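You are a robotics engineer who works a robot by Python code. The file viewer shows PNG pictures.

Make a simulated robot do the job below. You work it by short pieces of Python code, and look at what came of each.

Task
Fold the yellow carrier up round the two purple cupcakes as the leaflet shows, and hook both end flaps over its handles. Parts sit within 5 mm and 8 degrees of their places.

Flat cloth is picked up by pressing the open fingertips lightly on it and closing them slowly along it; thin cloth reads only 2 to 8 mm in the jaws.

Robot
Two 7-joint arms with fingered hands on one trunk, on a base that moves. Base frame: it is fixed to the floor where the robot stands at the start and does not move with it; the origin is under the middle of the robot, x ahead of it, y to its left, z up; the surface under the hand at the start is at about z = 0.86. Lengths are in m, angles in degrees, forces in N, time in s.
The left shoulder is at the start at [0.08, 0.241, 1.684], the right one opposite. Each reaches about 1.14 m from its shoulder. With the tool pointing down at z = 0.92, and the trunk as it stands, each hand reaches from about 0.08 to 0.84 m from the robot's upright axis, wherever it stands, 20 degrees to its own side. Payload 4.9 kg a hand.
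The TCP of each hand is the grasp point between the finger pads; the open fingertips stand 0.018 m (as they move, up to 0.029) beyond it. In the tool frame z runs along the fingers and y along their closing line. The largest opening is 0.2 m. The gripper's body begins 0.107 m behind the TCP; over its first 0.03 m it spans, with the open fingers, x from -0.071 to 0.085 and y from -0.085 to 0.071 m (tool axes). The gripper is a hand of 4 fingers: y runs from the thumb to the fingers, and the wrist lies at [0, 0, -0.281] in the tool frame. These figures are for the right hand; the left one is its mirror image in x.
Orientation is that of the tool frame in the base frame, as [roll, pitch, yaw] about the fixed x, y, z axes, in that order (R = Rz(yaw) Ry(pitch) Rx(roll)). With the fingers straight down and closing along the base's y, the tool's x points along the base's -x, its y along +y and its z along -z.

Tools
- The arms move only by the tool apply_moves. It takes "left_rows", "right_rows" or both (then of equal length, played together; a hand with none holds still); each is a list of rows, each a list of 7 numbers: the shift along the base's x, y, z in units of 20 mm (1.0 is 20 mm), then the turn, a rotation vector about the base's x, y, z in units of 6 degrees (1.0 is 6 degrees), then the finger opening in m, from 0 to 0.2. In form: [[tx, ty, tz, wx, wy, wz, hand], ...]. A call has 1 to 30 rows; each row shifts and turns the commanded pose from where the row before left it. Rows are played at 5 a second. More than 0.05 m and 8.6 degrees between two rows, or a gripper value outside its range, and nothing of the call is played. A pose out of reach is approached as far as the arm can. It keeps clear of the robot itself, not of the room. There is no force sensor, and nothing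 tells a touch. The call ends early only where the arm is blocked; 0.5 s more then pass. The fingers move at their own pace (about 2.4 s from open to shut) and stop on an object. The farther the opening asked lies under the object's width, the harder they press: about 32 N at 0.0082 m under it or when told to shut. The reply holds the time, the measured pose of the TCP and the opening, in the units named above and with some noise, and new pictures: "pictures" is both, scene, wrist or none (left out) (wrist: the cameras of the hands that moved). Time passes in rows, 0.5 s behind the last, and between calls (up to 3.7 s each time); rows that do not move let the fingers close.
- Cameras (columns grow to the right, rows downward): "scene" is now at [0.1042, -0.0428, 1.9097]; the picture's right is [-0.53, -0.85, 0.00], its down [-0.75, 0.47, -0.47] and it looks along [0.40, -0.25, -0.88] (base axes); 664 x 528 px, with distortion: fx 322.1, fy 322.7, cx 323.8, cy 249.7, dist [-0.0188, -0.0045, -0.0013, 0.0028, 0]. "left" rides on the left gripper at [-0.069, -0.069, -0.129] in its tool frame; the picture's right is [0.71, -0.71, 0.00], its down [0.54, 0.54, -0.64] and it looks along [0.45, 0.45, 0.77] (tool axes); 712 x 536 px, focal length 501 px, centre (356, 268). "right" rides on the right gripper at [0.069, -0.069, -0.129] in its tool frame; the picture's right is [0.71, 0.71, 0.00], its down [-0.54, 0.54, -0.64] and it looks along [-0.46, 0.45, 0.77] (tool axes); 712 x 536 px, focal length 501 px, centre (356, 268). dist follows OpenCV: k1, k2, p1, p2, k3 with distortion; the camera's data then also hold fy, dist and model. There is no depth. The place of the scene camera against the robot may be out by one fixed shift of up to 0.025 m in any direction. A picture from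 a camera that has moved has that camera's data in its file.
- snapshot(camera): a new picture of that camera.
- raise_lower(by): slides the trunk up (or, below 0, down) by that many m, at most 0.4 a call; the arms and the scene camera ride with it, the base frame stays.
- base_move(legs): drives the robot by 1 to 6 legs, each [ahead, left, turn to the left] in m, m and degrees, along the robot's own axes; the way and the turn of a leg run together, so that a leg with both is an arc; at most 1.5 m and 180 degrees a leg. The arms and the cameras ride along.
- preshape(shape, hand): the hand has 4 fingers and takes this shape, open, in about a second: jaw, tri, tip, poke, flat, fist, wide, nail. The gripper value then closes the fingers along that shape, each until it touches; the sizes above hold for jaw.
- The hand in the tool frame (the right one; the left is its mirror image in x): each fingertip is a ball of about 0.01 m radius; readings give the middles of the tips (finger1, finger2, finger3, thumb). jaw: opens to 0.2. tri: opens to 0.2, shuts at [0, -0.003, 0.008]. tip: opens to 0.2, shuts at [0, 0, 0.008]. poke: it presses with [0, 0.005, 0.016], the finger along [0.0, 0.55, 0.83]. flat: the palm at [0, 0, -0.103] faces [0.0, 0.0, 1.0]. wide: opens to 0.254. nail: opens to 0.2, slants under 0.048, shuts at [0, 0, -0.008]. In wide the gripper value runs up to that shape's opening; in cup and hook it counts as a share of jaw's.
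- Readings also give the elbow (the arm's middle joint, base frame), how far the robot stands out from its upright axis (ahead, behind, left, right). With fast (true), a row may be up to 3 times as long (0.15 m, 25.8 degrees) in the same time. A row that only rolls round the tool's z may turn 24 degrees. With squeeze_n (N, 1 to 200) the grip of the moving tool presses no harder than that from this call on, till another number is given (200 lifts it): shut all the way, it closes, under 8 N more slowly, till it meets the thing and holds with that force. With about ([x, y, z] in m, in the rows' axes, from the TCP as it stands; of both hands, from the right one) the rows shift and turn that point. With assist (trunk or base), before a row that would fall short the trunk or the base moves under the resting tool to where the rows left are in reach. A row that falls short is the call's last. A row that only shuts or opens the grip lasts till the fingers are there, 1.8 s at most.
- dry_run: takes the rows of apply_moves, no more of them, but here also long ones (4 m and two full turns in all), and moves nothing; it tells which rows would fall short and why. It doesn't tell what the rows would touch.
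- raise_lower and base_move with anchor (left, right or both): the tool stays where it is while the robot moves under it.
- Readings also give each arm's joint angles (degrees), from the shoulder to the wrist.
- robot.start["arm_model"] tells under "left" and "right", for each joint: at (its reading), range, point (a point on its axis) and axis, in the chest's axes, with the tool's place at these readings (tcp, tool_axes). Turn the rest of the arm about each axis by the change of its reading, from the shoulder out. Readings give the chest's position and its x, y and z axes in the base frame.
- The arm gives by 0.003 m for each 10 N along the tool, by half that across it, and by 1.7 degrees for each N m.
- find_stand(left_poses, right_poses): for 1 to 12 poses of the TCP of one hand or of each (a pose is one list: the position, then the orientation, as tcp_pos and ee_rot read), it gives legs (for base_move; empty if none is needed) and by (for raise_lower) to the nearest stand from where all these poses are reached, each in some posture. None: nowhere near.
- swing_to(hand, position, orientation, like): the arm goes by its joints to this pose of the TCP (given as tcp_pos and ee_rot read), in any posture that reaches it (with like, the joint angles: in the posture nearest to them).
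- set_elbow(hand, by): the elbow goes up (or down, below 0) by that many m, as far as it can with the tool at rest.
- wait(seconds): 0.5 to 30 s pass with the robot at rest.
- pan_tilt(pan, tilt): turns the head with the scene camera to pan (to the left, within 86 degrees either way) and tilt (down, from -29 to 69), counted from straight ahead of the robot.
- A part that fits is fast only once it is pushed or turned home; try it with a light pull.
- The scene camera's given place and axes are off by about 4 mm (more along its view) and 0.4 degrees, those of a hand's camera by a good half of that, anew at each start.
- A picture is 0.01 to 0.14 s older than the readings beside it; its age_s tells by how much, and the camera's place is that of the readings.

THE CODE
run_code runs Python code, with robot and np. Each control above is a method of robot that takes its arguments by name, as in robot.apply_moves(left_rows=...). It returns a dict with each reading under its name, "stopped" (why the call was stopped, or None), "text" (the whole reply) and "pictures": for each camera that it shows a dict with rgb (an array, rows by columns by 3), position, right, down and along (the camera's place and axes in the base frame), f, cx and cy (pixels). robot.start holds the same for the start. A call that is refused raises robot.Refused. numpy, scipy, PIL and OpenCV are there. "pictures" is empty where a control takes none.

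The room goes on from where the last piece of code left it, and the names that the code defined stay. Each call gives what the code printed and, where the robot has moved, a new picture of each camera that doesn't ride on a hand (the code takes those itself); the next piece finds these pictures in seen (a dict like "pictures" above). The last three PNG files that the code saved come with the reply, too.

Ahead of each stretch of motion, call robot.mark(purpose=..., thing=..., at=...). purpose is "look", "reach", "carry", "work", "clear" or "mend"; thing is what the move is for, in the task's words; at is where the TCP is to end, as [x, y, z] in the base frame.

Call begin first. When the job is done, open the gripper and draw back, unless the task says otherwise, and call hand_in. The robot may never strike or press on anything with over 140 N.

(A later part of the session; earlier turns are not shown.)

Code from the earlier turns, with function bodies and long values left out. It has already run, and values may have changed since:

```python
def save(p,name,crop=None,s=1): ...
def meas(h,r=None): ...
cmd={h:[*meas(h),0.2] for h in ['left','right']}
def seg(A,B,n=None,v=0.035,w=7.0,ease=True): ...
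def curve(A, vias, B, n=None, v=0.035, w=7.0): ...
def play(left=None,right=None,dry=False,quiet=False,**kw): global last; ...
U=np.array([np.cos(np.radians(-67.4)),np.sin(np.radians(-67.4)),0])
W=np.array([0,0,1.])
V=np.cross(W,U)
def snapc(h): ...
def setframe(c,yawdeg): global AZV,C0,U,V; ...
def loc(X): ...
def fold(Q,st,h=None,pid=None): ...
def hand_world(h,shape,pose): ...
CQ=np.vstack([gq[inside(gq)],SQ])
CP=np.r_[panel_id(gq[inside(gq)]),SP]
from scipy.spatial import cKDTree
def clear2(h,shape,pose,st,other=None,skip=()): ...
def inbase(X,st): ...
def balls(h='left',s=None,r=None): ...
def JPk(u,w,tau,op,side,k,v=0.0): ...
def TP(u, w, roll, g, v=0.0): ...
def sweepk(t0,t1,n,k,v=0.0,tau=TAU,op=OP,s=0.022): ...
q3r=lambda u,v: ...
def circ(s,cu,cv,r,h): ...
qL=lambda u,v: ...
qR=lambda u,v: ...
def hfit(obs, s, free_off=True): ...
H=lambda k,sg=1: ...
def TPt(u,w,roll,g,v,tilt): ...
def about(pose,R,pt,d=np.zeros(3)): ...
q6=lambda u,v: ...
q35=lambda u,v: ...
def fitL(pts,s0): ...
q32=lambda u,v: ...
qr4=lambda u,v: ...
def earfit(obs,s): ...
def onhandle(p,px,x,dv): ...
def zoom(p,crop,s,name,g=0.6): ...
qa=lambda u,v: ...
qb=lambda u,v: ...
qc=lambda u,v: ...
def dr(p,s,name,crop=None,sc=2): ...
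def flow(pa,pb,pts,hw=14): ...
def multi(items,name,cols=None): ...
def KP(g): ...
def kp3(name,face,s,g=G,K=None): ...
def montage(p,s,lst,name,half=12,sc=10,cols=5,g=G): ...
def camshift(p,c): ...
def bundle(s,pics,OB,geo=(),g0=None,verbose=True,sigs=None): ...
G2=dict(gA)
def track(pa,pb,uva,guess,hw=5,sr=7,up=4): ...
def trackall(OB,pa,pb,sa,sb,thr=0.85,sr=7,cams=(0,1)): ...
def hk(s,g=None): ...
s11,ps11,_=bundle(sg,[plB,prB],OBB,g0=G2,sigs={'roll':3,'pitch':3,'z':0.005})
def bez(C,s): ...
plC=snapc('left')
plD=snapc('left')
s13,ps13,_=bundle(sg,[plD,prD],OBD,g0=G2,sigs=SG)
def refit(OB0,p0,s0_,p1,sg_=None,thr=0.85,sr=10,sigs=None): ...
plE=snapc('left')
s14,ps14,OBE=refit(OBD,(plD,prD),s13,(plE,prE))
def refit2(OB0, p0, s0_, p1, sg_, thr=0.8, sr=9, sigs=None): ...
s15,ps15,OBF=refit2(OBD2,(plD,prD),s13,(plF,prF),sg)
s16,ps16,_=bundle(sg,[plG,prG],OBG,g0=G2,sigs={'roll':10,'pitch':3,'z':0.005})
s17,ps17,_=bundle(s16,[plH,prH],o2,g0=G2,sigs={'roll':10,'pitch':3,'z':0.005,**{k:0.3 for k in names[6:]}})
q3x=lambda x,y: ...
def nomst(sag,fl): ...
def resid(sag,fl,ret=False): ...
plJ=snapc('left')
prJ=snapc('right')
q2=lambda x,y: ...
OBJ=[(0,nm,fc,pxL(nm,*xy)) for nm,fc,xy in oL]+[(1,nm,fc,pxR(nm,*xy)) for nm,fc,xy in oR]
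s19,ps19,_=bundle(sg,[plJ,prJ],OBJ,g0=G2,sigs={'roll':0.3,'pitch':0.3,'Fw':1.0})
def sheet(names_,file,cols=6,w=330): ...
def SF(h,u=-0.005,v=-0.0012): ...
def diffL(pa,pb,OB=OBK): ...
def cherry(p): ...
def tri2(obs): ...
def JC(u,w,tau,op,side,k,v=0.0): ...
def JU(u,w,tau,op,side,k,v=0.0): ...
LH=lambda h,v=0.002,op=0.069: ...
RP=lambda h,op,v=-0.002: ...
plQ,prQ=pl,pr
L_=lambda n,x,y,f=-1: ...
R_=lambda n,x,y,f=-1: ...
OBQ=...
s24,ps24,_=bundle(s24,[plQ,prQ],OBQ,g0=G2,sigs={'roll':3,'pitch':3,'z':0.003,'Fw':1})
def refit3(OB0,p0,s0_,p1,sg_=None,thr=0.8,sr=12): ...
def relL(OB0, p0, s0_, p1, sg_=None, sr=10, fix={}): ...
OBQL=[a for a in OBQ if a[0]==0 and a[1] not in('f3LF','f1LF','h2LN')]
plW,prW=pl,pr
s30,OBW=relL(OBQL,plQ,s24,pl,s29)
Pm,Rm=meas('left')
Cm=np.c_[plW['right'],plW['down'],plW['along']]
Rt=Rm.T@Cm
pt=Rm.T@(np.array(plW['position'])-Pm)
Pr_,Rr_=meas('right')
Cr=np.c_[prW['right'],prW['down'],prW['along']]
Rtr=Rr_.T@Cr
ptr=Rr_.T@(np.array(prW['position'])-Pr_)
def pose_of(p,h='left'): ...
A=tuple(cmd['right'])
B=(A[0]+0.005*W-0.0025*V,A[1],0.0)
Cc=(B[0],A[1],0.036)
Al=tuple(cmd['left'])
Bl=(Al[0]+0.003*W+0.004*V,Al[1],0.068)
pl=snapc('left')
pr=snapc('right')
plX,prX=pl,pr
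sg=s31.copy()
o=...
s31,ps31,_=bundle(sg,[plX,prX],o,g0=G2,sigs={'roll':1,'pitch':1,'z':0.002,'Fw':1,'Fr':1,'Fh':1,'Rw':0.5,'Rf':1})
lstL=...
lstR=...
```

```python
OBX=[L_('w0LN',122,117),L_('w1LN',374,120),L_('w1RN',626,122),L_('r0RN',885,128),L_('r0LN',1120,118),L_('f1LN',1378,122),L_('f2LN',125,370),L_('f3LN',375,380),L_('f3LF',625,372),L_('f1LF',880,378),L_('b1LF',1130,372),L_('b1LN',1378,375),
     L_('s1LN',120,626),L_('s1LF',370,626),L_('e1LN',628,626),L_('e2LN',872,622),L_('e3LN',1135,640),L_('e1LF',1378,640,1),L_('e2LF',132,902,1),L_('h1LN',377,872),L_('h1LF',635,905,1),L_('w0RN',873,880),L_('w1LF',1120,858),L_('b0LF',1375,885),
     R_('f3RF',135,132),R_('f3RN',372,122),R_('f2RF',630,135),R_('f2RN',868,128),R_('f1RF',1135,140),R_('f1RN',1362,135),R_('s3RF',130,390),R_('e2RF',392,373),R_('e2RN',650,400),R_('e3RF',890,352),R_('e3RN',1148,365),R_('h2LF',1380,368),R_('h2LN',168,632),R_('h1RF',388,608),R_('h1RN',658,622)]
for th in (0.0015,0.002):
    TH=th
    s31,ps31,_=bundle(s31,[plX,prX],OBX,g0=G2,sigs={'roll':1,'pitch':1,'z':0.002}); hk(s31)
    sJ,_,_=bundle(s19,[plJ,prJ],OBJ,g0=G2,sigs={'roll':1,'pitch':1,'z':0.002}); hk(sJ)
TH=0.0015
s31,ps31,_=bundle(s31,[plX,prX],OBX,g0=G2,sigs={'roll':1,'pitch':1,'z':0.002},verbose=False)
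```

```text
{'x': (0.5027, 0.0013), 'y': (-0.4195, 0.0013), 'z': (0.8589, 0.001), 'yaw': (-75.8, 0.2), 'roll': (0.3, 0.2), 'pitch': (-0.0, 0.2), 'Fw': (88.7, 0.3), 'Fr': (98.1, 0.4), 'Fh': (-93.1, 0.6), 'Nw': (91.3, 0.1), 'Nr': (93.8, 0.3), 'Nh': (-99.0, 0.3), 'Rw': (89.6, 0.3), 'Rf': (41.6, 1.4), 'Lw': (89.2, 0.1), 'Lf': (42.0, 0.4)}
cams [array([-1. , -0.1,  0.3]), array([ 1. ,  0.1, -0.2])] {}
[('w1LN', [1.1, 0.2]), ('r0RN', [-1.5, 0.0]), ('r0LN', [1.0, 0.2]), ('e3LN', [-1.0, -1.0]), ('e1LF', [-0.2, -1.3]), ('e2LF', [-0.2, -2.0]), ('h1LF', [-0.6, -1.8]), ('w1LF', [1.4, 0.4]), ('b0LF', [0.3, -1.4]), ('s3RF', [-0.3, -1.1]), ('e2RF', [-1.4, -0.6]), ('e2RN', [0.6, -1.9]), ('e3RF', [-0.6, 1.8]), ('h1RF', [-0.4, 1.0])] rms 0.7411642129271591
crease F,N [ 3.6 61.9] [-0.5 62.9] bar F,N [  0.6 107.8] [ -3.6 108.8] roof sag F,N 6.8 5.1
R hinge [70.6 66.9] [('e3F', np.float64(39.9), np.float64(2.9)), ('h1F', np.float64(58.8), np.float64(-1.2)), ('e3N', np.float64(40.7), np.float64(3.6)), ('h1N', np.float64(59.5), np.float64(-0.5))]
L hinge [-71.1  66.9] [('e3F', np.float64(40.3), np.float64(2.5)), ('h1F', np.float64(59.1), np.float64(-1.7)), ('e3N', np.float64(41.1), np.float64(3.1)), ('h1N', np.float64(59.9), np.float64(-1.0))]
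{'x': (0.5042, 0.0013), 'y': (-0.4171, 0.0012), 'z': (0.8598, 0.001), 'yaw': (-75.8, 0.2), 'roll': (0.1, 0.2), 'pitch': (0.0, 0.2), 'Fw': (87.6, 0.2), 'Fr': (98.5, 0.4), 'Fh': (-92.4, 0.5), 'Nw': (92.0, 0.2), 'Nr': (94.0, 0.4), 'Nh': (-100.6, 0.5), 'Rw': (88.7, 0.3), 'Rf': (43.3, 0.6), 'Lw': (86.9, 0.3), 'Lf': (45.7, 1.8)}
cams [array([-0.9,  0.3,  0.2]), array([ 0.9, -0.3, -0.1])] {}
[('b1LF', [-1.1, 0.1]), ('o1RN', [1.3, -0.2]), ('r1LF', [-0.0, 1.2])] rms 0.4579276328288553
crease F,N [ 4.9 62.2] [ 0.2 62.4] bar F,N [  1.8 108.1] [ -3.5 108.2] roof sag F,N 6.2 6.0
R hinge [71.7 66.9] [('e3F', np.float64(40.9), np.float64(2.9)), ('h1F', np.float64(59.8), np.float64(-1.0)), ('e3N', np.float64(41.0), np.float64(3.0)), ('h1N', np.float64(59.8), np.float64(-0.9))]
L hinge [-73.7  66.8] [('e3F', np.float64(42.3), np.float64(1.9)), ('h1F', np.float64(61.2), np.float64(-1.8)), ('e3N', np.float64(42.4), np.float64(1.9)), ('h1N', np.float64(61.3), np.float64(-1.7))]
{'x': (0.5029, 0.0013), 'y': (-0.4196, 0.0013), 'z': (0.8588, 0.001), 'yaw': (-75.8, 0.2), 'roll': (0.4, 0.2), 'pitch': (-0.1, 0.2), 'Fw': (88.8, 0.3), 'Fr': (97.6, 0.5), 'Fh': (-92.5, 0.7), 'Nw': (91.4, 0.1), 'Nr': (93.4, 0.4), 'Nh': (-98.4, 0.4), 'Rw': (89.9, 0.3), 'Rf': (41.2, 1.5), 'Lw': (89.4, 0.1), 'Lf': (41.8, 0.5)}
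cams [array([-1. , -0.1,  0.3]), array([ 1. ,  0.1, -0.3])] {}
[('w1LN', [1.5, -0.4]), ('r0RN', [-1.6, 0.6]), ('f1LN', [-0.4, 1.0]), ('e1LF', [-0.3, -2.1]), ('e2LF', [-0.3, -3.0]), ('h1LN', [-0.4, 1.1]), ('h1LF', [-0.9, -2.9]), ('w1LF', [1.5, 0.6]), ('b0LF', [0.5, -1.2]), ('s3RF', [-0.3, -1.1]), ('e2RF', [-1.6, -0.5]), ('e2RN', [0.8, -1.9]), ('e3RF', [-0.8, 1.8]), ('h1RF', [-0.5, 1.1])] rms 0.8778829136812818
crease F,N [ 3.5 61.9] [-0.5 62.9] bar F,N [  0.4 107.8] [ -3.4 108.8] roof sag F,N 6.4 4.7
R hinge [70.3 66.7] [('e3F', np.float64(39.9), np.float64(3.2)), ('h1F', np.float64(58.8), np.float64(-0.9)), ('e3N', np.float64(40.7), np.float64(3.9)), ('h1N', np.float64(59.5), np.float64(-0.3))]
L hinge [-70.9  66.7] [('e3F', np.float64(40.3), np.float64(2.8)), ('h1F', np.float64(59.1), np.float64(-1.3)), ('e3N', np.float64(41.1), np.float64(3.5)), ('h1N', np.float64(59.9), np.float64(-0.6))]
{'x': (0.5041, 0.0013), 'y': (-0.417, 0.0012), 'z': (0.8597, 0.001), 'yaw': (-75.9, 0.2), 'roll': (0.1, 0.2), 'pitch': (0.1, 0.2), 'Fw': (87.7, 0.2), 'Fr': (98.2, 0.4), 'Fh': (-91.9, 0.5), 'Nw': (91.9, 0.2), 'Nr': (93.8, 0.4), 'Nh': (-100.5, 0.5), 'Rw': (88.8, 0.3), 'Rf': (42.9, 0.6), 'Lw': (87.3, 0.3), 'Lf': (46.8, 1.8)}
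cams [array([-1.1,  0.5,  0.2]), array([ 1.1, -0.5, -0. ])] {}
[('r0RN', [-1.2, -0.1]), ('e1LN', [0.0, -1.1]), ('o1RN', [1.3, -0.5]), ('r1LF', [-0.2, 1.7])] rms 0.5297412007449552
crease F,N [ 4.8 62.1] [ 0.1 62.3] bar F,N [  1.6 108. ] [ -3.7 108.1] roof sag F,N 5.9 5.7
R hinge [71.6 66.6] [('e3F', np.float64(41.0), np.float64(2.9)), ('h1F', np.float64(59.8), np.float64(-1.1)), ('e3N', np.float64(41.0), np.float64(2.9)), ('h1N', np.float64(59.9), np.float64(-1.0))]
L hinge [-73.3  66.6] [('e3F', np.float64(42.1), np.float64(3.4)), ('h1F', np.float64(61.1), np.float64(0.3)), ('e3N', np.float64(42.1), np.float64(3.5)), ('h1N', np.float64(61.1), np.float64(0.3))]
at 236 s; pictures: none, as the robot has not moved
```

```python
setframe([s31[0],s31[1],0.8592],s31[3]); s31[2]=0.8592; s31[4:6]=0
def flappt(su,s_,n_):
    al=np.radians(41.8); return su*(0.071-s_*np.sin(al)+n_*np.cos(al)), 0.0669+s_*np.cos(al)+n_*np.sin(al)
OPF=0.036
def RF(s_,n_,op=OPF): u,w=flappt(1,s_,n_); return JPk(u,w,26,op,1,0,0.0015)
def LF(s_,n_,op=OPF): u,w=flappt(-1,s_,n_); return JU(u,w,30,op,-1,3,0.001)
A=tuple(cmd['right']); B=RF(0.030,0.017)
Rp=curve(A,[A[0]+0.05*W-0.005*U,B[0]+0.04*W+0.012*U],B,n=9)
A=(meas('left')[0],cmd['left'][1],0.068); B=LF(0.030,0.017)
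Lp=curve(A,[A[0]+0.055*W+0.004*U,B[0]+0.03*W-0.018*U],B,n=13)
Lp=[(p[0],p[1],g) for p,g in zip(Lp,[0.074,0.082,0.082,0.082,0.078,0.07,0.06,0.05,0.042,0.036,0.036,0.036,0.036])]
for i,l in enumerate(Lp):
    p=Rp[min(i,len(Rp)-1)]; a=clear2('left','jaw',l,s31)['card']; b=clear2('right','jaw',p,s31,('left','jaw',l))
    print(i,a,b['card'],b['hand'],b['leaf'],(loc(l[0])*1000).round(0),(loc(p[0])*1000).round(0))
```

```text
0 (6, 23, 'Lwall') (4, 13, 'Nhandle') (6, 11, 1) 210 [-64.   4.  76.] [  6.   1. 122.]
1 (9, 23, 'Lwall') (4, 3, 'Nhandle') (8, 11, 1) 214 [-64.   4.  81.] [  7.   1. 131.]
2 (9, 3, 'Lflap') (6, 3, 'Nhandle') (13, 11, 0) 217 [-64.   4.  87.] [ 12.   1. 141.]
3 (9, 3, 'Lflap') (14, 3, 'Nhandle') (21, 11, 0) 216 [-65.   4.  93.] [ 22.   1. 148.]
4 (9, 3, 'Lflap') (20, 3, 'Nhandle') (32, 11, 1) 211 [-67.   3. 100.] [ 34.   1. 149.]
5 (9, 3, 'Lflap') (18, 13, 'Nhandle') (42, 21, 11) 204 [-70.   3. 106.] [ 45.   1. 143.]
6 (10, 3, 'Lflap') (12, 13, 'Nhandle') (49, 21, 11) 197 [-74.   3. 112.] [ 50.   1. 133.]
7 (14, 3, 'Lflap') (6, 13, 'Nhandle') (56, 21, 11) 192 [-79.   2. 116.] [ 51.   1. 124.]
8 (17, 3, 'Nhandle') (4, 13, 'Nhandle') (63, 21, 11) 189 [-86.   2. 117.] [ 49.   1. 116.]
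9 (13, 3, 'Nhandle') (4, 13, 'Nhandle') (69, 21, 11) 189 [-89.   1. 112.] [ 49.   1. 116.]
10 (10, 3, 'Nhandle') (4, 13, 'Nhandle') (68, 21, 11) 189 [-89.   1. 106.] [ 49.   1. 116.]
11 (7, 3, 'Nhandle') (4, 13, 'Nhandle') (67, 21, 11) 189 [-87.   1. 101.] [ 49.   1. 116.]
12 (5, 3, 'Lflap') (4, 13, 'Nhandle') (66, 21, 11) 189 [-85.   1.  98.] [ 49.   1. 116.]
at 236 s; pictures: none, as the robot has not moved
```

```python
Rp2=Rp+[Rp[-1]]*(len(Lp)-len(Rp))
Rp2+=seg(Rp2[-1],RF(0.030,0.0075),n=4,ease=False); Lp2=Lp+seg(Lp[-1],LF(0.030,0.0075),n=4,ease=False)
robot.mark(purpose='mend',thing='end flaps',at=[float(x) for x in Rp2[-1][0]])
r=play(left=Lp2,right=Rp2)
print(balls('left',s31)); print(balls('right',s31))
pl=snapc('left'); pr=snapc('right'); plY,prY=pl,pr
save(pl,'l.png',s=2); save(pr,'r.png',s=2)
```

```text
left tcp [ 0.4841 -0.3401  0.9546] err mm [-0.5  3.8  4.1] rot err [-0.2 -0.1 -0.1] grip 0.0376 q [-86.0, -20.6, 58.7, 108.3, 39.0, -75.3, -1.4]
right tcp [ 0.5127 -0.4642  0.9727] err mm [-1.9 -4.1  3.4] rot err [-0.6  0.3  0.1] grip 0.0371 q [65.4, 23.3, -90.2, 99.4, 48.4, -92.0, -118.4]
[[-63.3 -17.7  98.3]
 [-62.3  20.3  98. ]
 [-94.8  21.7  78.9]
 [-94.4 -19.   79. ]]
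[[ 59.9 -20.9  98.8]
 [ 24.1 -20.7 114.3]
 [ 24.3  18.4 113.3]
 [ 59.5  19.7  97.9]]
at 240 s; pictures: scene, l.png, r.png
```

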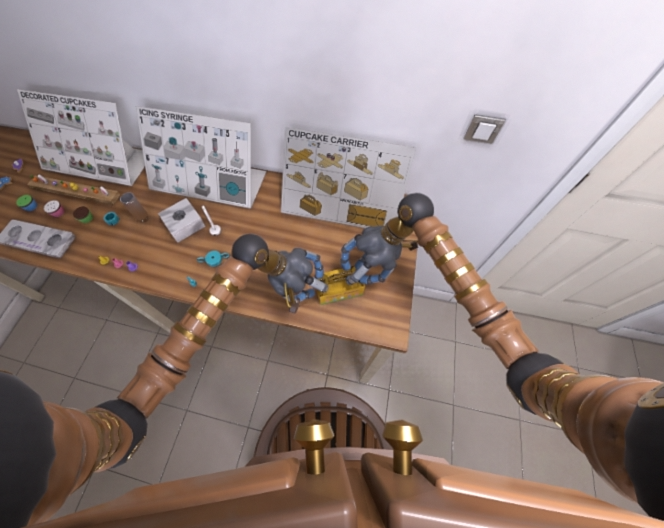

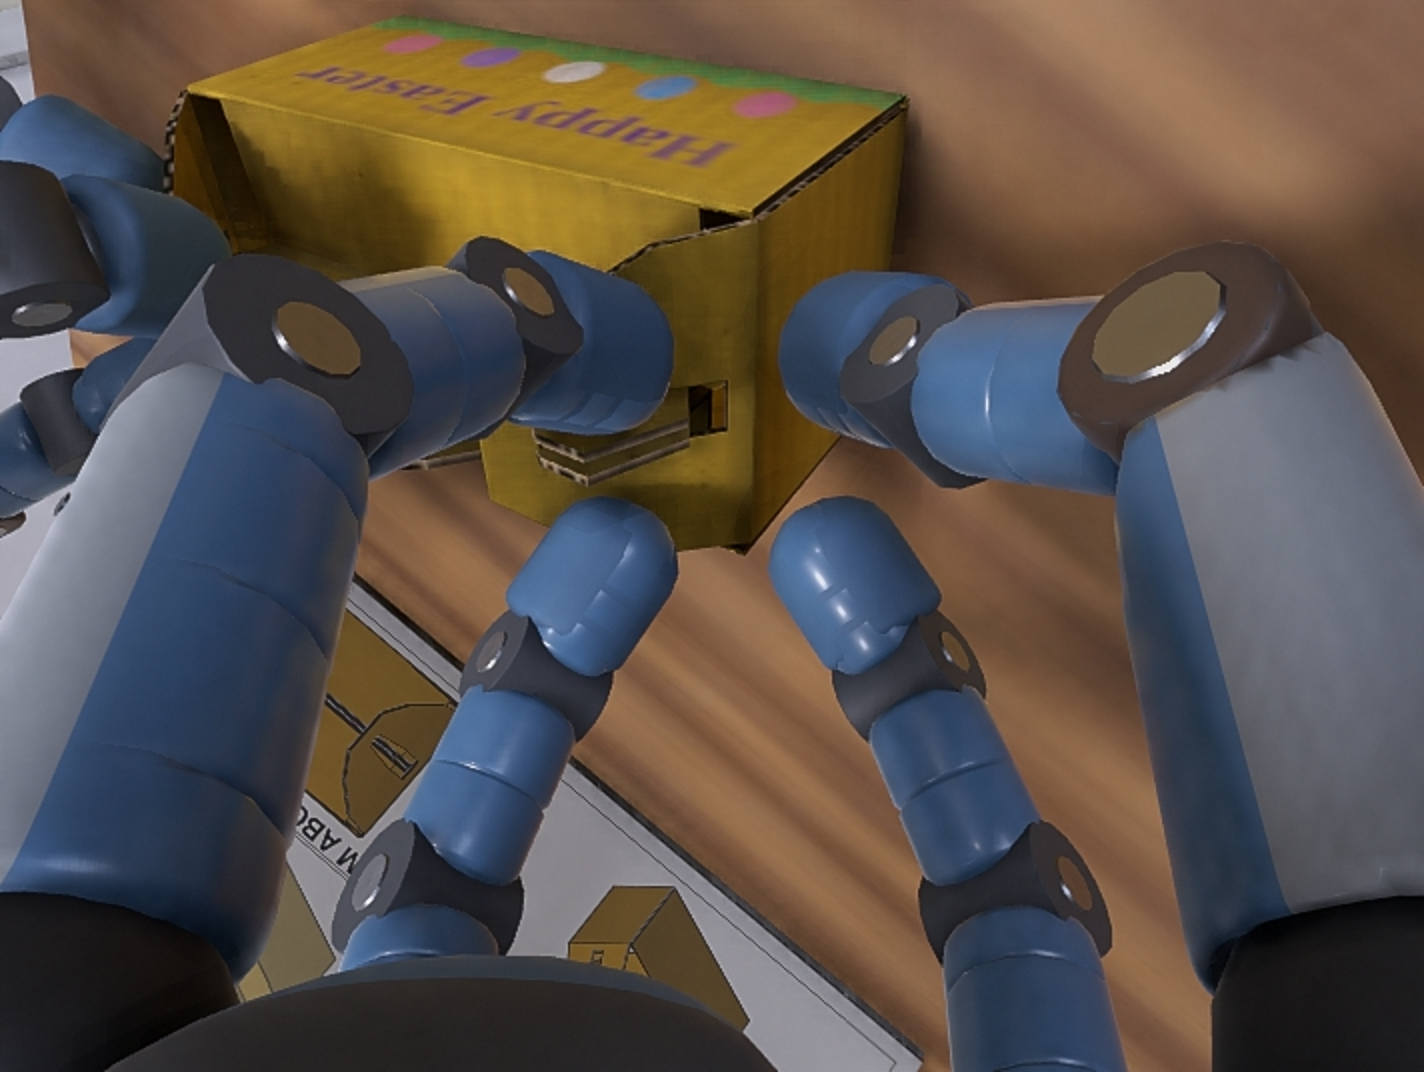

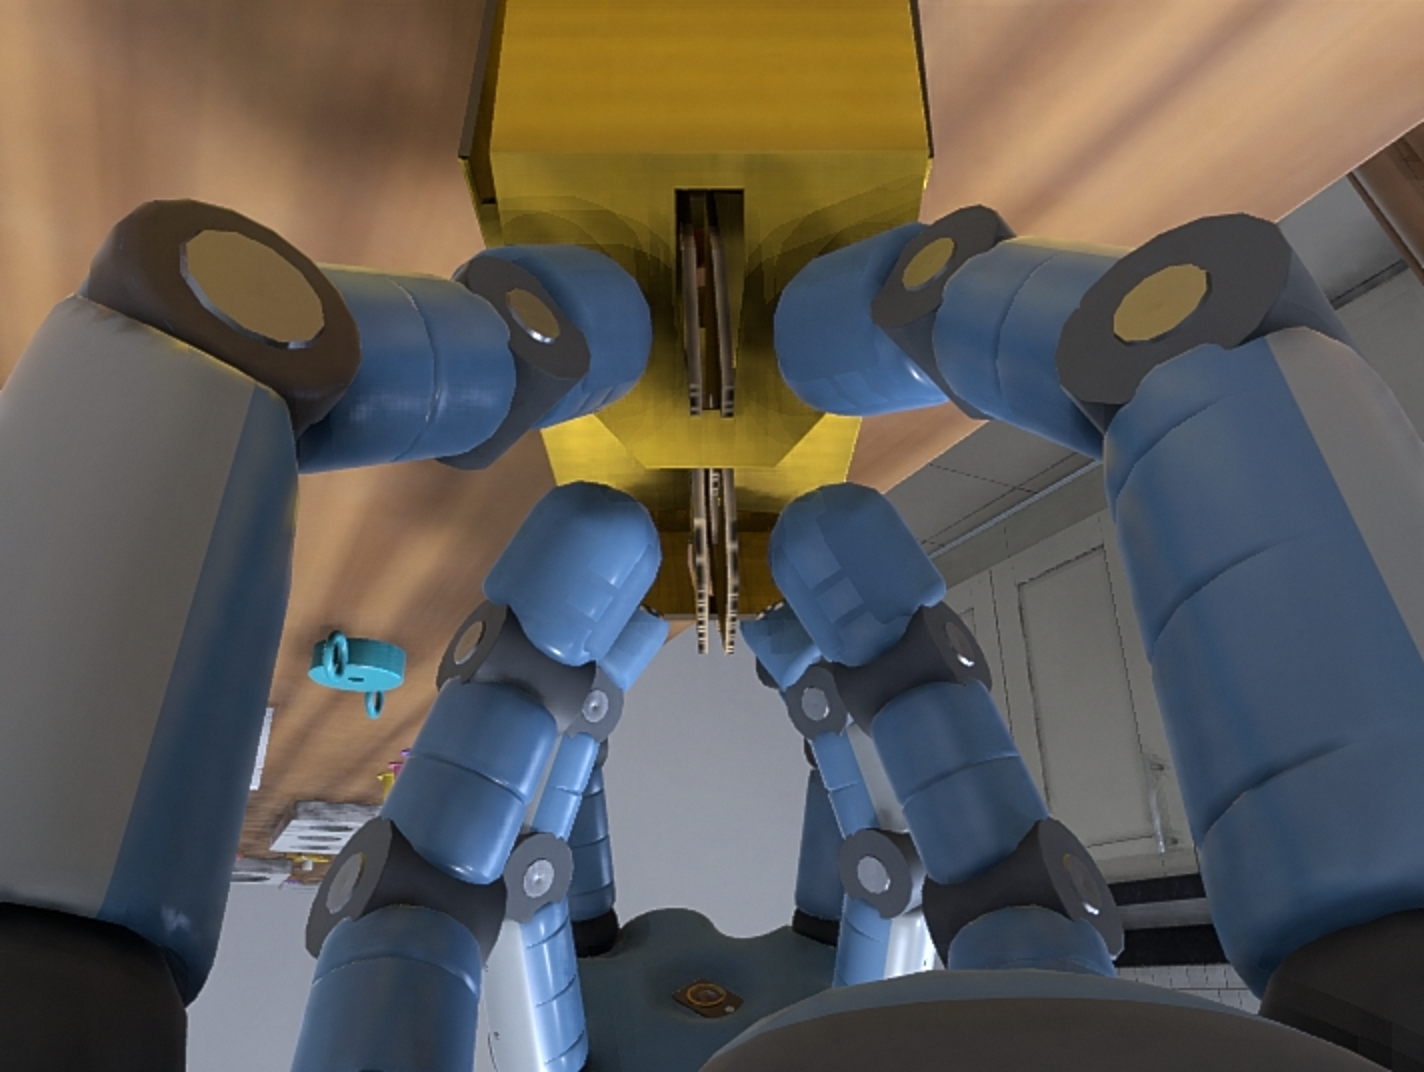

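```python
A=tuple(cmd['right']); B=(A[0]+0.008*U-0.003*W,A[1],OPF)
Al=tuple(cmd['left']); Bl=(Al[0]-0.008*U-0.002*W,Al[1],OPF)
robot.mark(purpose='work',thing='end flaps',at=[float(x) for x in B[0]])
r=play(left=seg(Al,Bl,n=5,ease=False),right=seg(A,B,n=5,ease=False))
print(balls('left',s31)); print(balls('right',s31))
pl=snapc('left'); pr=snapc('right'); plZ,prZ=pl,pr
multi([(prY,(220,50,480,260),3),(prZ,(220,50,480,260),3),(plY,(230,80,460,290),3),(plZ,(230,80,460,290),3)],'g.png',cols=2)
```

```text
left tcp [ 0.4824 -0.3331  0.9517] err mm [-0.3  3.   3.2] rot err [-0.5 -0.1 -0.1] grip 0.0361 q [-85.9, -21.7, 58.2, 108.1, 40.0, -74.2, -1.5]
right tcp [ 0.5164 -0.4693  0.969 ] err mm [-0.1 -1.4  2.7] rot err [-0.2  0.3  0.2] grip 0.0364 q [65.8, 23.5, -90.1, 98.5, 48.9, -91.4, -119.6]
[[ -64.9  -17.7   96.4]
 [ -66.6   20.6   95.6]
 [-101.9   21.7   75.9]
 [-101.5  -19.    76. ]]
[[ 66.2 -18.   92.2]
 [ 30.  -18.3 110.7]
 [ 30.1  20.8 109.8]
 [ 65.2  22.1  94.2]]
at 241 s; pictures: scene, g.png
```

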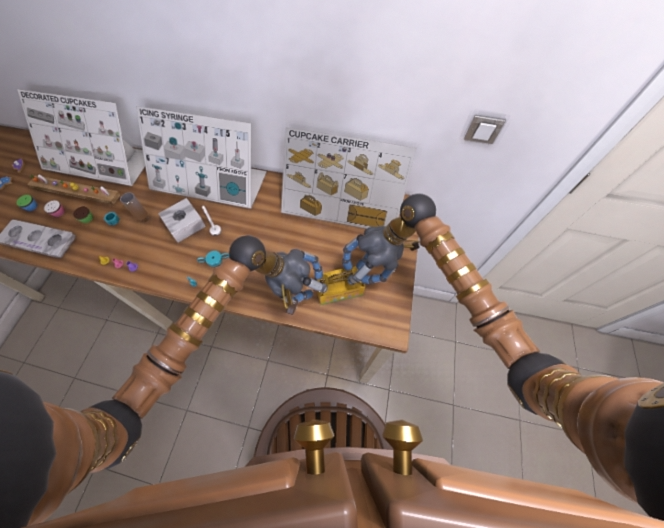

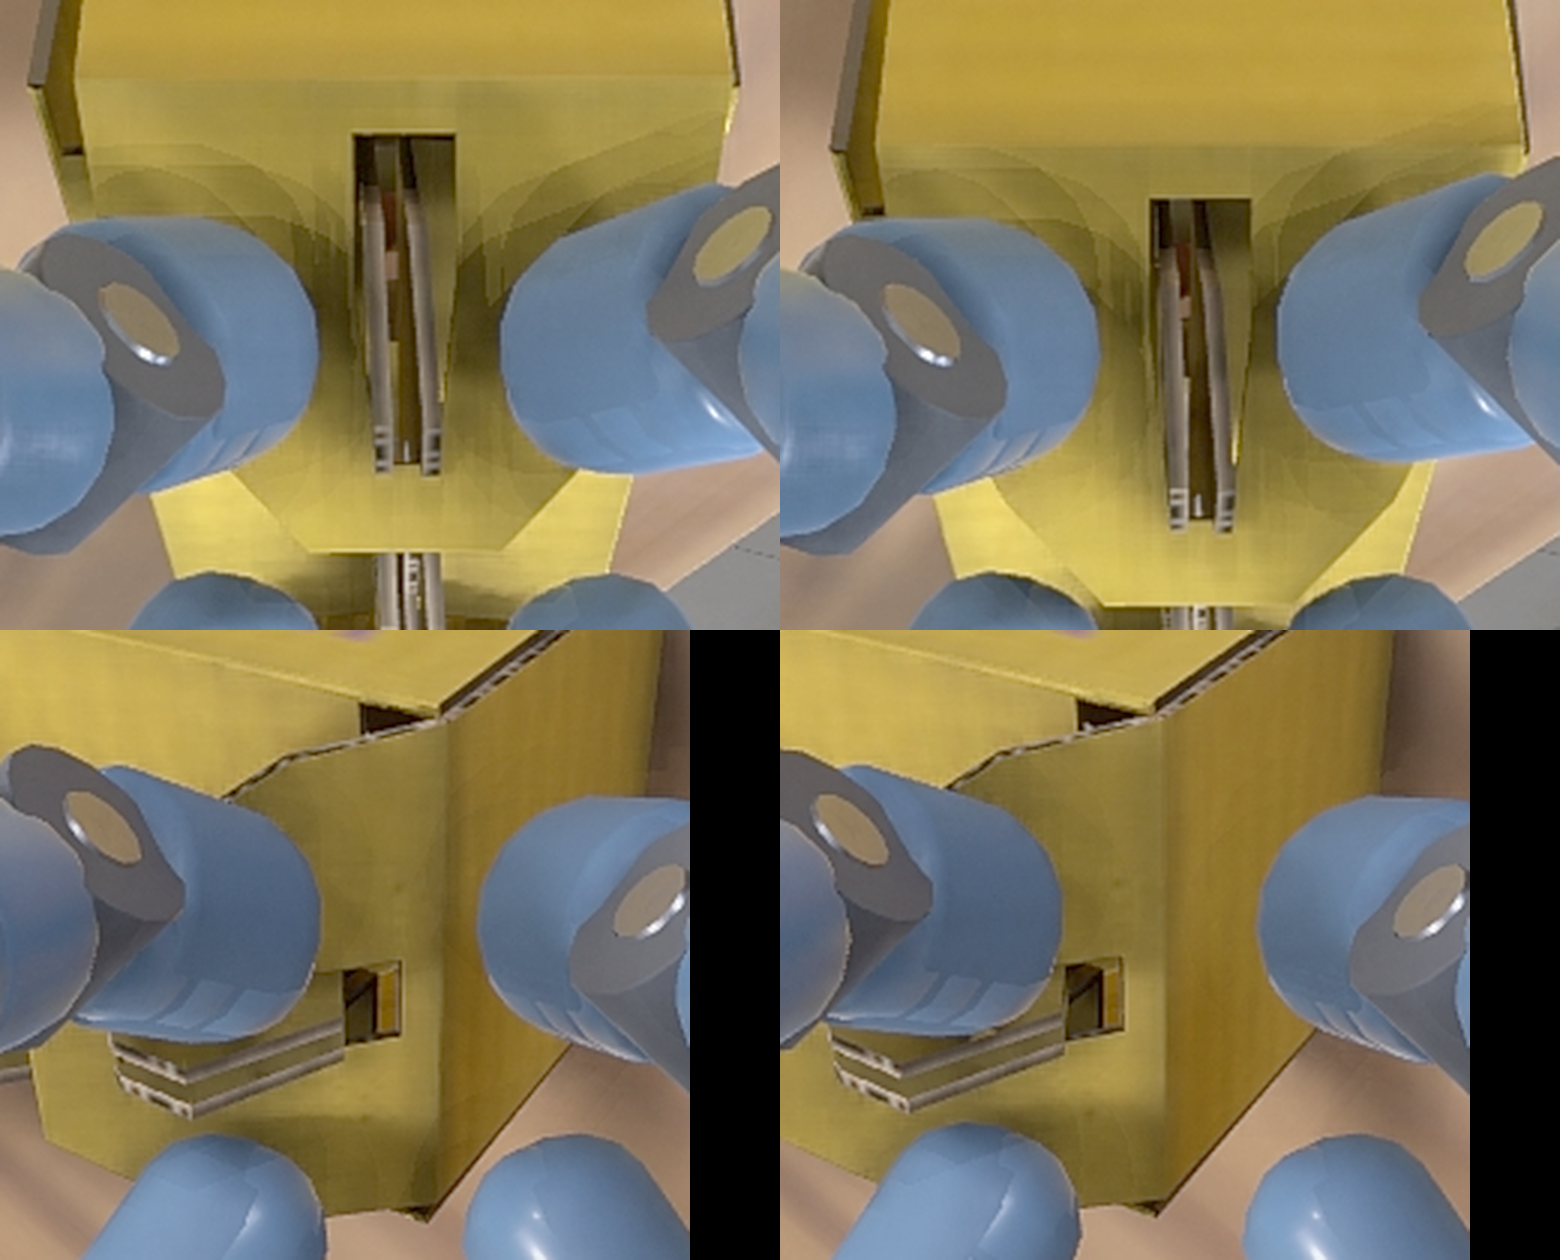

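```python
LH=lambda h,op=0.066,v=0.0032: JU(-0.0335,h,30,op,-1,3,v)
RP=lambda h,op,v=0.0012: JC(0.001,h,26,op,1,0,v)
A=(meas('left')[0],cmd['left'][1],OPF); B=LH(0.083)
Lp=curve(A,[A[0]+0.035*W-0.012*U,B[0]+0.052*W+0.003*U],B,n=12)
Lp=[(p[0],p[1],g) for p,g in zip(Lp,[0.04,0.05,0.06,0.07,0.078,0.08,0.08,0.08,0.078,0.074,0.07,0.066])]
Lp+=seg(B,LH(0.0765),n=3,ease=False)
A=(meas('right')[0],cmd['right'][1],OPF); B=RP(0.108,0.034)
Rp=curve(A,[A[0]+0.045*W+0.012*U,B[0]+0.06*W+0.0*U],B,n=15)
for i,l in enumerate(Lp):
    p=Rp[min(i,len(Rp)-1)]; a=clear2('left','jaw',l,s31)['card']; b=clear2('right','jaw',p,s31,('left','jaw',l))
    print(i,a,b['card'],b['hand'],b['leaf'],(loc(l[0])*1000).round(0),(loc(p[0])*1000).round(0))
```

```text
0 (8, 3, 'Nhandle') (4, 13, 'Nhandle') (73, 11, 1) 187 [-90.   1.  97.] [ 53.   1. 114.]
1 (11, 3, 'Lflap') (6, 13, 'Nhandle') (71, 11, 1) 190 [-91.   2. 102.] [ 53.   1. 120.]
2 (15, 3, 'Lflap') (9, 13, 'Nhandle') (68, 11, 1) 193 [-90.   2. 109.] [ 53.   1. 127.]
3 (19, 3, 'Lflap') (13, 13, 'Nhandle') (60, 11, 1) 197 [-87.   2. 115.] [ 51.   1. 134.]
4 (20, 3, 'Lflap') (17, 13, 'Nhandle') (50, 11, 1) 202 [-80.   2. 116.] [ 48.   1. 141.]
5 (17, 3, 'Lflap') (21, 13, 'Nhandle') (41, 11, 1) 207 [-73.   3. 112.] [ 43.   1. 147.]
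6 (13, 3, 'Lflap') (22, 3, 'Nhandle') (33, 11, 1) 212 [-69.   3. 106.] [ 35.   1. 151.]
7 (10, 3, 'Lflap') (19, 3, 'Nhandle') (26, 11, 1) 216 [-66.   3.  98.] [ 27.   1. 152.]
8 (8, 3, 'Lflap') (14, 3, 'Nhandle') (19, 11, 0) 218 [-64.   3.  91.] [ 19.   1. 150.]
9 (6, 3, 'Lflap') (8, 3, 'Nhandle') (14, 11, 0) 218 [-64.   3.  85.] [ 13.   1. 145.]
10 (5, 33, 'Lwall') (4, 3, 'Nhandle') (12, 11, 0) 217 [-64.   3.  79.] [  9.   1. 139.]
11 (4, 23, 'Lwall') (2, 3, 'Nhandle') (9, 11, 0) 215 [-64.   3.  75.] [  6.   1. 132.]
12 (4, 13, 'Froof') (3, 3, 'Nhandle') (7, 11, 0) 212 [-64.   3.  73.] [  5.   1. 126.]
13 (2, 13, 'Froof') (2, 13, 'Nhandle') (6, 11, 0) 210 [-64.   3.  70.] [  5.   1. 120.]
14 (0, 13, 'Froof') (2, 13, 'Nhandle') (6, 11, 1) 208 [-64.   3.  68.] [  5.   1. 115.]
at 241 s; pictures: none, as the robot has not moved
```

```python
robot.mark(purpose='reach',thing='yellow carrier handles',at=[float(x) for x in Rp[-1][0]])
r=play(left=Lp,right=Rp)
print(balls('left',s31)); print(balls('right',s31))
pl=snapc('left'); pr=snapc('right'); pla,pra=pl,pr
sg=s31.copy(); sg[6:9]=[87.8,98.3,-92.5]
s32,ps32,OBa=refit3(OBX,(plX,prX),s31,(pl,pr),sg)
multi([(prX,(300,0,420,320),3),(pra,(300,0,420,320),3)],'g.png'); save(pl,'l.png',s=2)
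```

```text
left tcp [ 0.4901 -0.3535  0.93  ] err mm [-0.1  3.3  2.6] rot err [-0.4 -0.1 -0.2] grip 0.0661 q [-88.2, -18.9, 59.7, 104.1, 38.2, -72.6, -2.6]
right tcp [ 0.5034 -0.4226  0.9733] err mm [-1.6  0.9 -1.1] rot err [0.  0.3 0.2] grip 0.0354 q [62.6, 21.8, -90.7, 100.2, 46.9, -90.8, -115.2]
[[-37.1 -25.1  79.3]
 [-36.1  33.2  78.9]
 [-88.9  34.1  48.5]
 [-89.3 -26.   49. ]]
[[ 16.8 -18.   98.4]
 [-17.6 -19.8 115.2]
 [-16.6  18.9 115. ]
 [ 16.9  18.7  98.5]]
35 lost ['w1RN', 'b1LF', 'e1LF', 'f1RF']
{'x': (0.5023, 0.0013), 'y': (-0.4175, 0.0014), 'z': (0.8596, 0.0011), 'yaw': (-75.9, 0.2), 'roll': (0.2, 0.3), 'pitch': (0.2, 0.2), 'Fw': (88.6, 0.5), 'Fr': (97.5, 0.5), 'Fh': (-94.4, 0.8), 'Nw': (91.8, 0.2), 'Nr': (93.8, 0.4), 'Nh': (-98.6, 0.4), 'Rw': (89.3, 0.3), 'Rf': (43.4, 1.5), 'Lw': (88.7, 0.1), 'Lf': (43.1, 0.5)}
cams [array([ 0. , -0.4,  0.3]), array([-0. ,  0.4, -0.4])] {}
[('w0LN', [0.6, 1.2]), ('r0RN', [-1.4, -0.1]), ('r0LN', [1.3, 0.4]), ('e3LN', [-1.2, -0.9]), ('e2LF', [-0.4, -3.3]), ('h1LN', [-0.8, 1.1]), ('h1LF', [-0.8, -2.6]), ('w0RN', [-0.1, 1.3]), ('w1LF', [1.8, -1.1]), ('b0LF', [1.0, -1.9]), ('s3RF', [0.2, 3.4]), ('e2RF', [-2.2, 0.0]), ('e2RN', [0.9, -1.8]), ('e3RF', [-12.9, 4.0])] rms 1.8866219282481294
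crease F,N [ 3.8 62.3] [ 0.  62.6] bar F,N [  2.4 108.3] [ -2.5 108.5] roof sag F,N 6.0 5.5
R hinge [71.  66.9] [('e3F', np.float64(40.5), np.float64(4.0)), ('h1F', np.float64(59.5), np.float64(0.3)), ('e3N', np.float64(40.7), np.float64(4.1)), ('h1N', np.float64(59.6), np.float64(0.5))]
L hinge [-71.7  66.9] [('e3F', np.float64(41.0), np.float64(2.8)), ('h1F', np.float64(59.9), np.float64(-1.1)), ('e3N', np.float64(41.2), np.float64(3.0)), ('h1N', np.float64(60.1), np.float64(-0.9))]
at 245 s; pictures: scene, g.png, l.png
```

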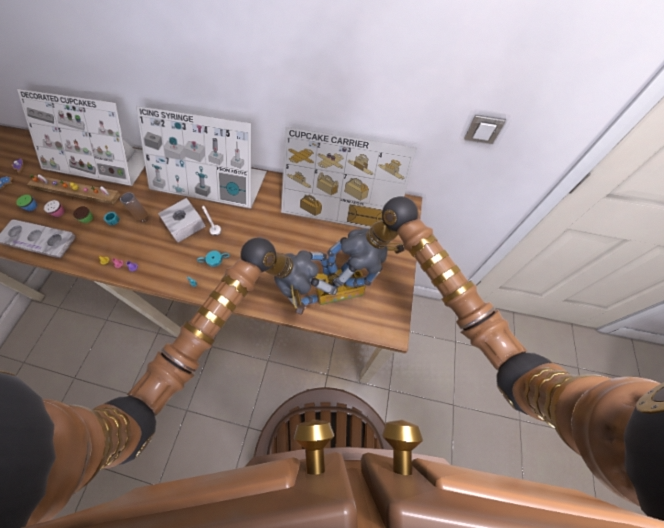

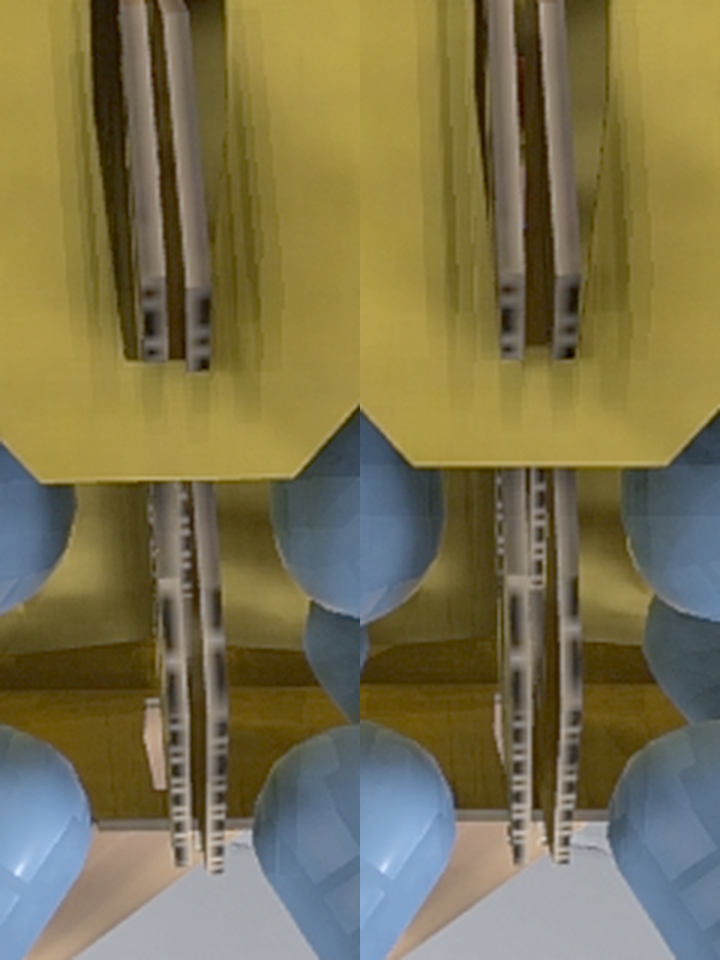

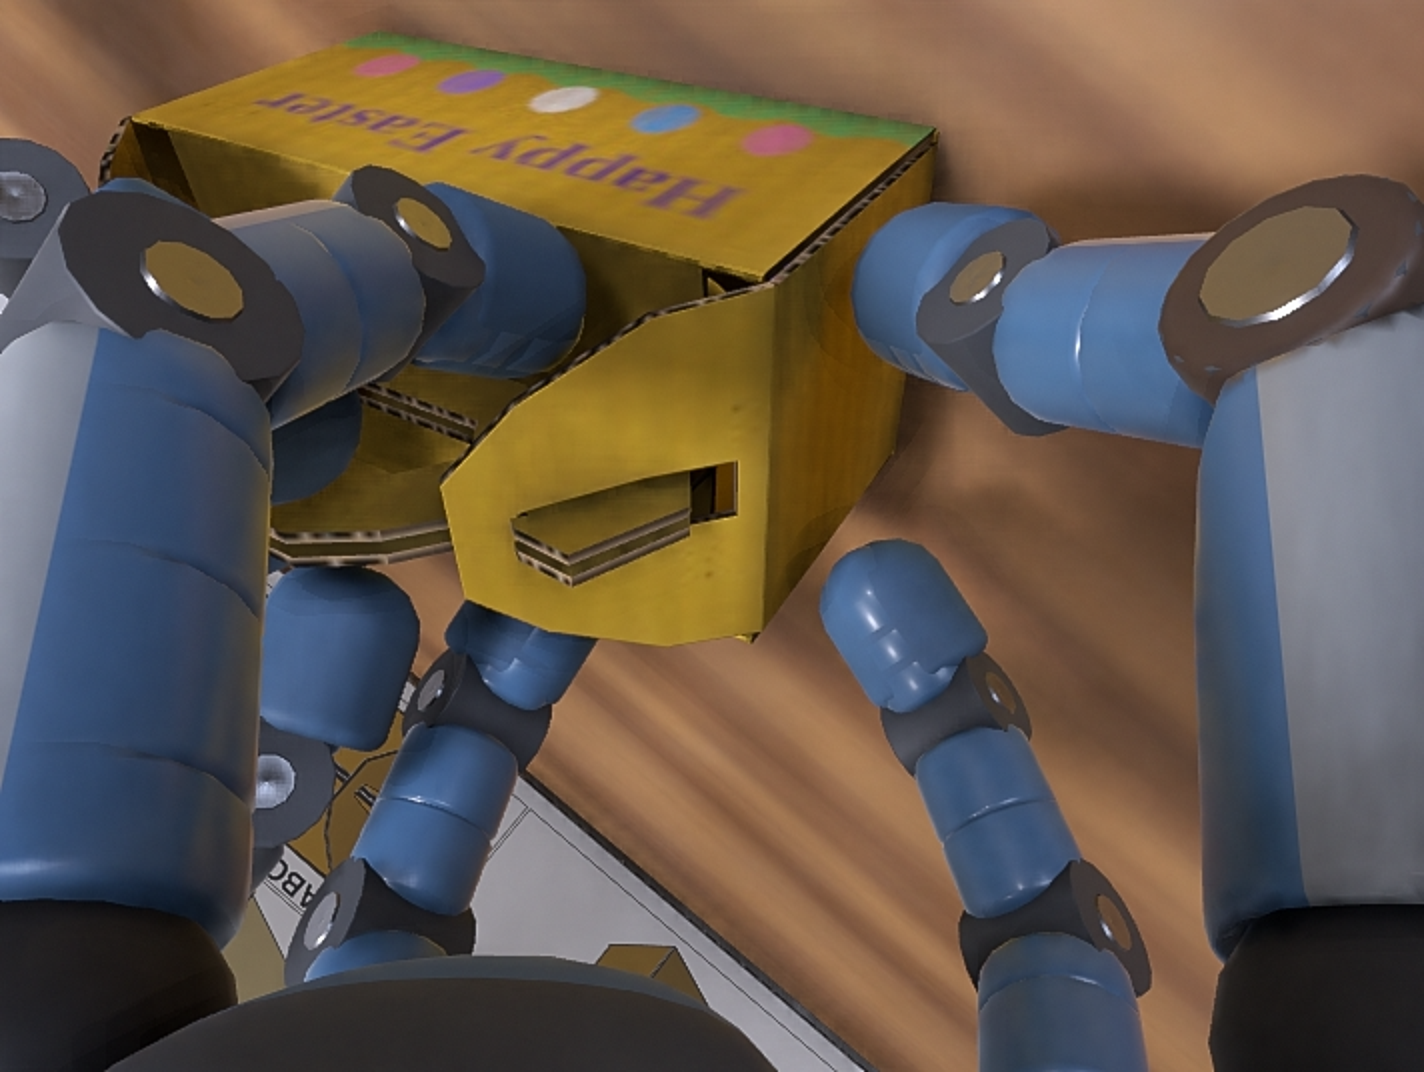

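```python
Al=tuple(cmd['left']); Bl=(Al[0]-0.006*W-0.0015*V,Al[1],0.066); Cl=(Bl[0]-0.003*W,Al[1],0.066)
A=tuple(cmd['right']); B=(A[0]+0.001*W,A[1],0.0); Cc=(B[0]+0.0055*W+0.0005*V,A[1],0.0)
robot.mark(purpose='work',thing='yellow carrier handles',at=[float(x) for x in Cc[0]])
r=play(left=seg(Al,Bl,n=3,ease=False))
r=play(right=[B,(B[0],B[1],0.0)],squeeze_n=28)
pl=snapc('left'); pr=snapc('right'); plb,prb=pl,pr
r=play(left=seg(Bl,Cl,n=4,ease=False),right=seg(B,Cc,n=4,ease=False))
print(balls('left',s32)); print(balls('right',s32))
pl=snapc('left'); pr=snapc('right'); plc,prc_=pl,pr
OBaL=[a for a in OBa if a[0]==0 and a[1] not in('e2LF','h1LF','w1LF','b0LF','f1LF')]
s33,_=relL(OBaL,pla,s32,plb,s32); s34,_=relL(OBaL,pla,s32,plc,s32)
multi([(pra,(320,0,420,170),5),(prb,(320,0,420,170),5),(prc_,(320,0,420,170),5)],'a.png'); save(pl,'l.png',s=2)
```

```text
left tcp [ 0.488  -0.3536  0.9294] err mm [-0.7  3.6  8. ] rot err [-1.2 -0.5  0.3] grip 0.0663 q [-87.3, -19.4, 58.5, 104.1, 38.8, -71.2, -2.4]
right tcp [ 0.5032 -0.4236  0.9746] err mm [-1.8 -0.1 -0.8] rot err [-0.1  0.4  0.2] grip 0.0144 q [62.7, 21.8, -90.7, 100.3, 46.9, -90.9, -115.2]
left tcp [ 0.4889 -0.3561  0.9297] err mm [ 0.2  1.1 11.3] rot err [-1.7 -0.5  0.3] grip 0.0662 q [-87.1, -19.4, 58.3, 104.0, 39.3, -70.7, -2.6]
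right tcp [ 0.5035 -0.4216  0.9764] err mm [-2.   1.8 -4.5] rot err [-0.2  0.4  0.2] grip 0.0123 q [62.5, 21.8, -90.7, 100.6, 46.8, -91.1, -114.8]
[[-32.5 -26.3  78.6]
 [-33.1  31.6  79.3]
 [-84.6  32.2  47. ]
 [-84.4 -27.9  47.6]]
[[  8.9  -8.9 109.1]
 [ -5.3  -9.7 114.6]
 [ -4.6   8.4 114. ]
 [  8.    7.5 107.9]]
15 before [-75.9   0.2   0.3] [ 92.3  94.3 -99.1] [88.3 42.9] after [ 503.4 -417.7  859.9] [-75.9   0.2   0.3] [ 91.7  94.3 -99.1] [88.3 42.8]
15 before [-75.9   0.2   0.3] [ 92.3  94.3 -99.1] [88.3 42.9] after [ 504.2 -419.3  859. ] [-75.6   0.1   0.4] [ 91.9  94.6 -97.3] [87.7 44.4]
at 248 s; pictures: scene, a.png, l.png
```

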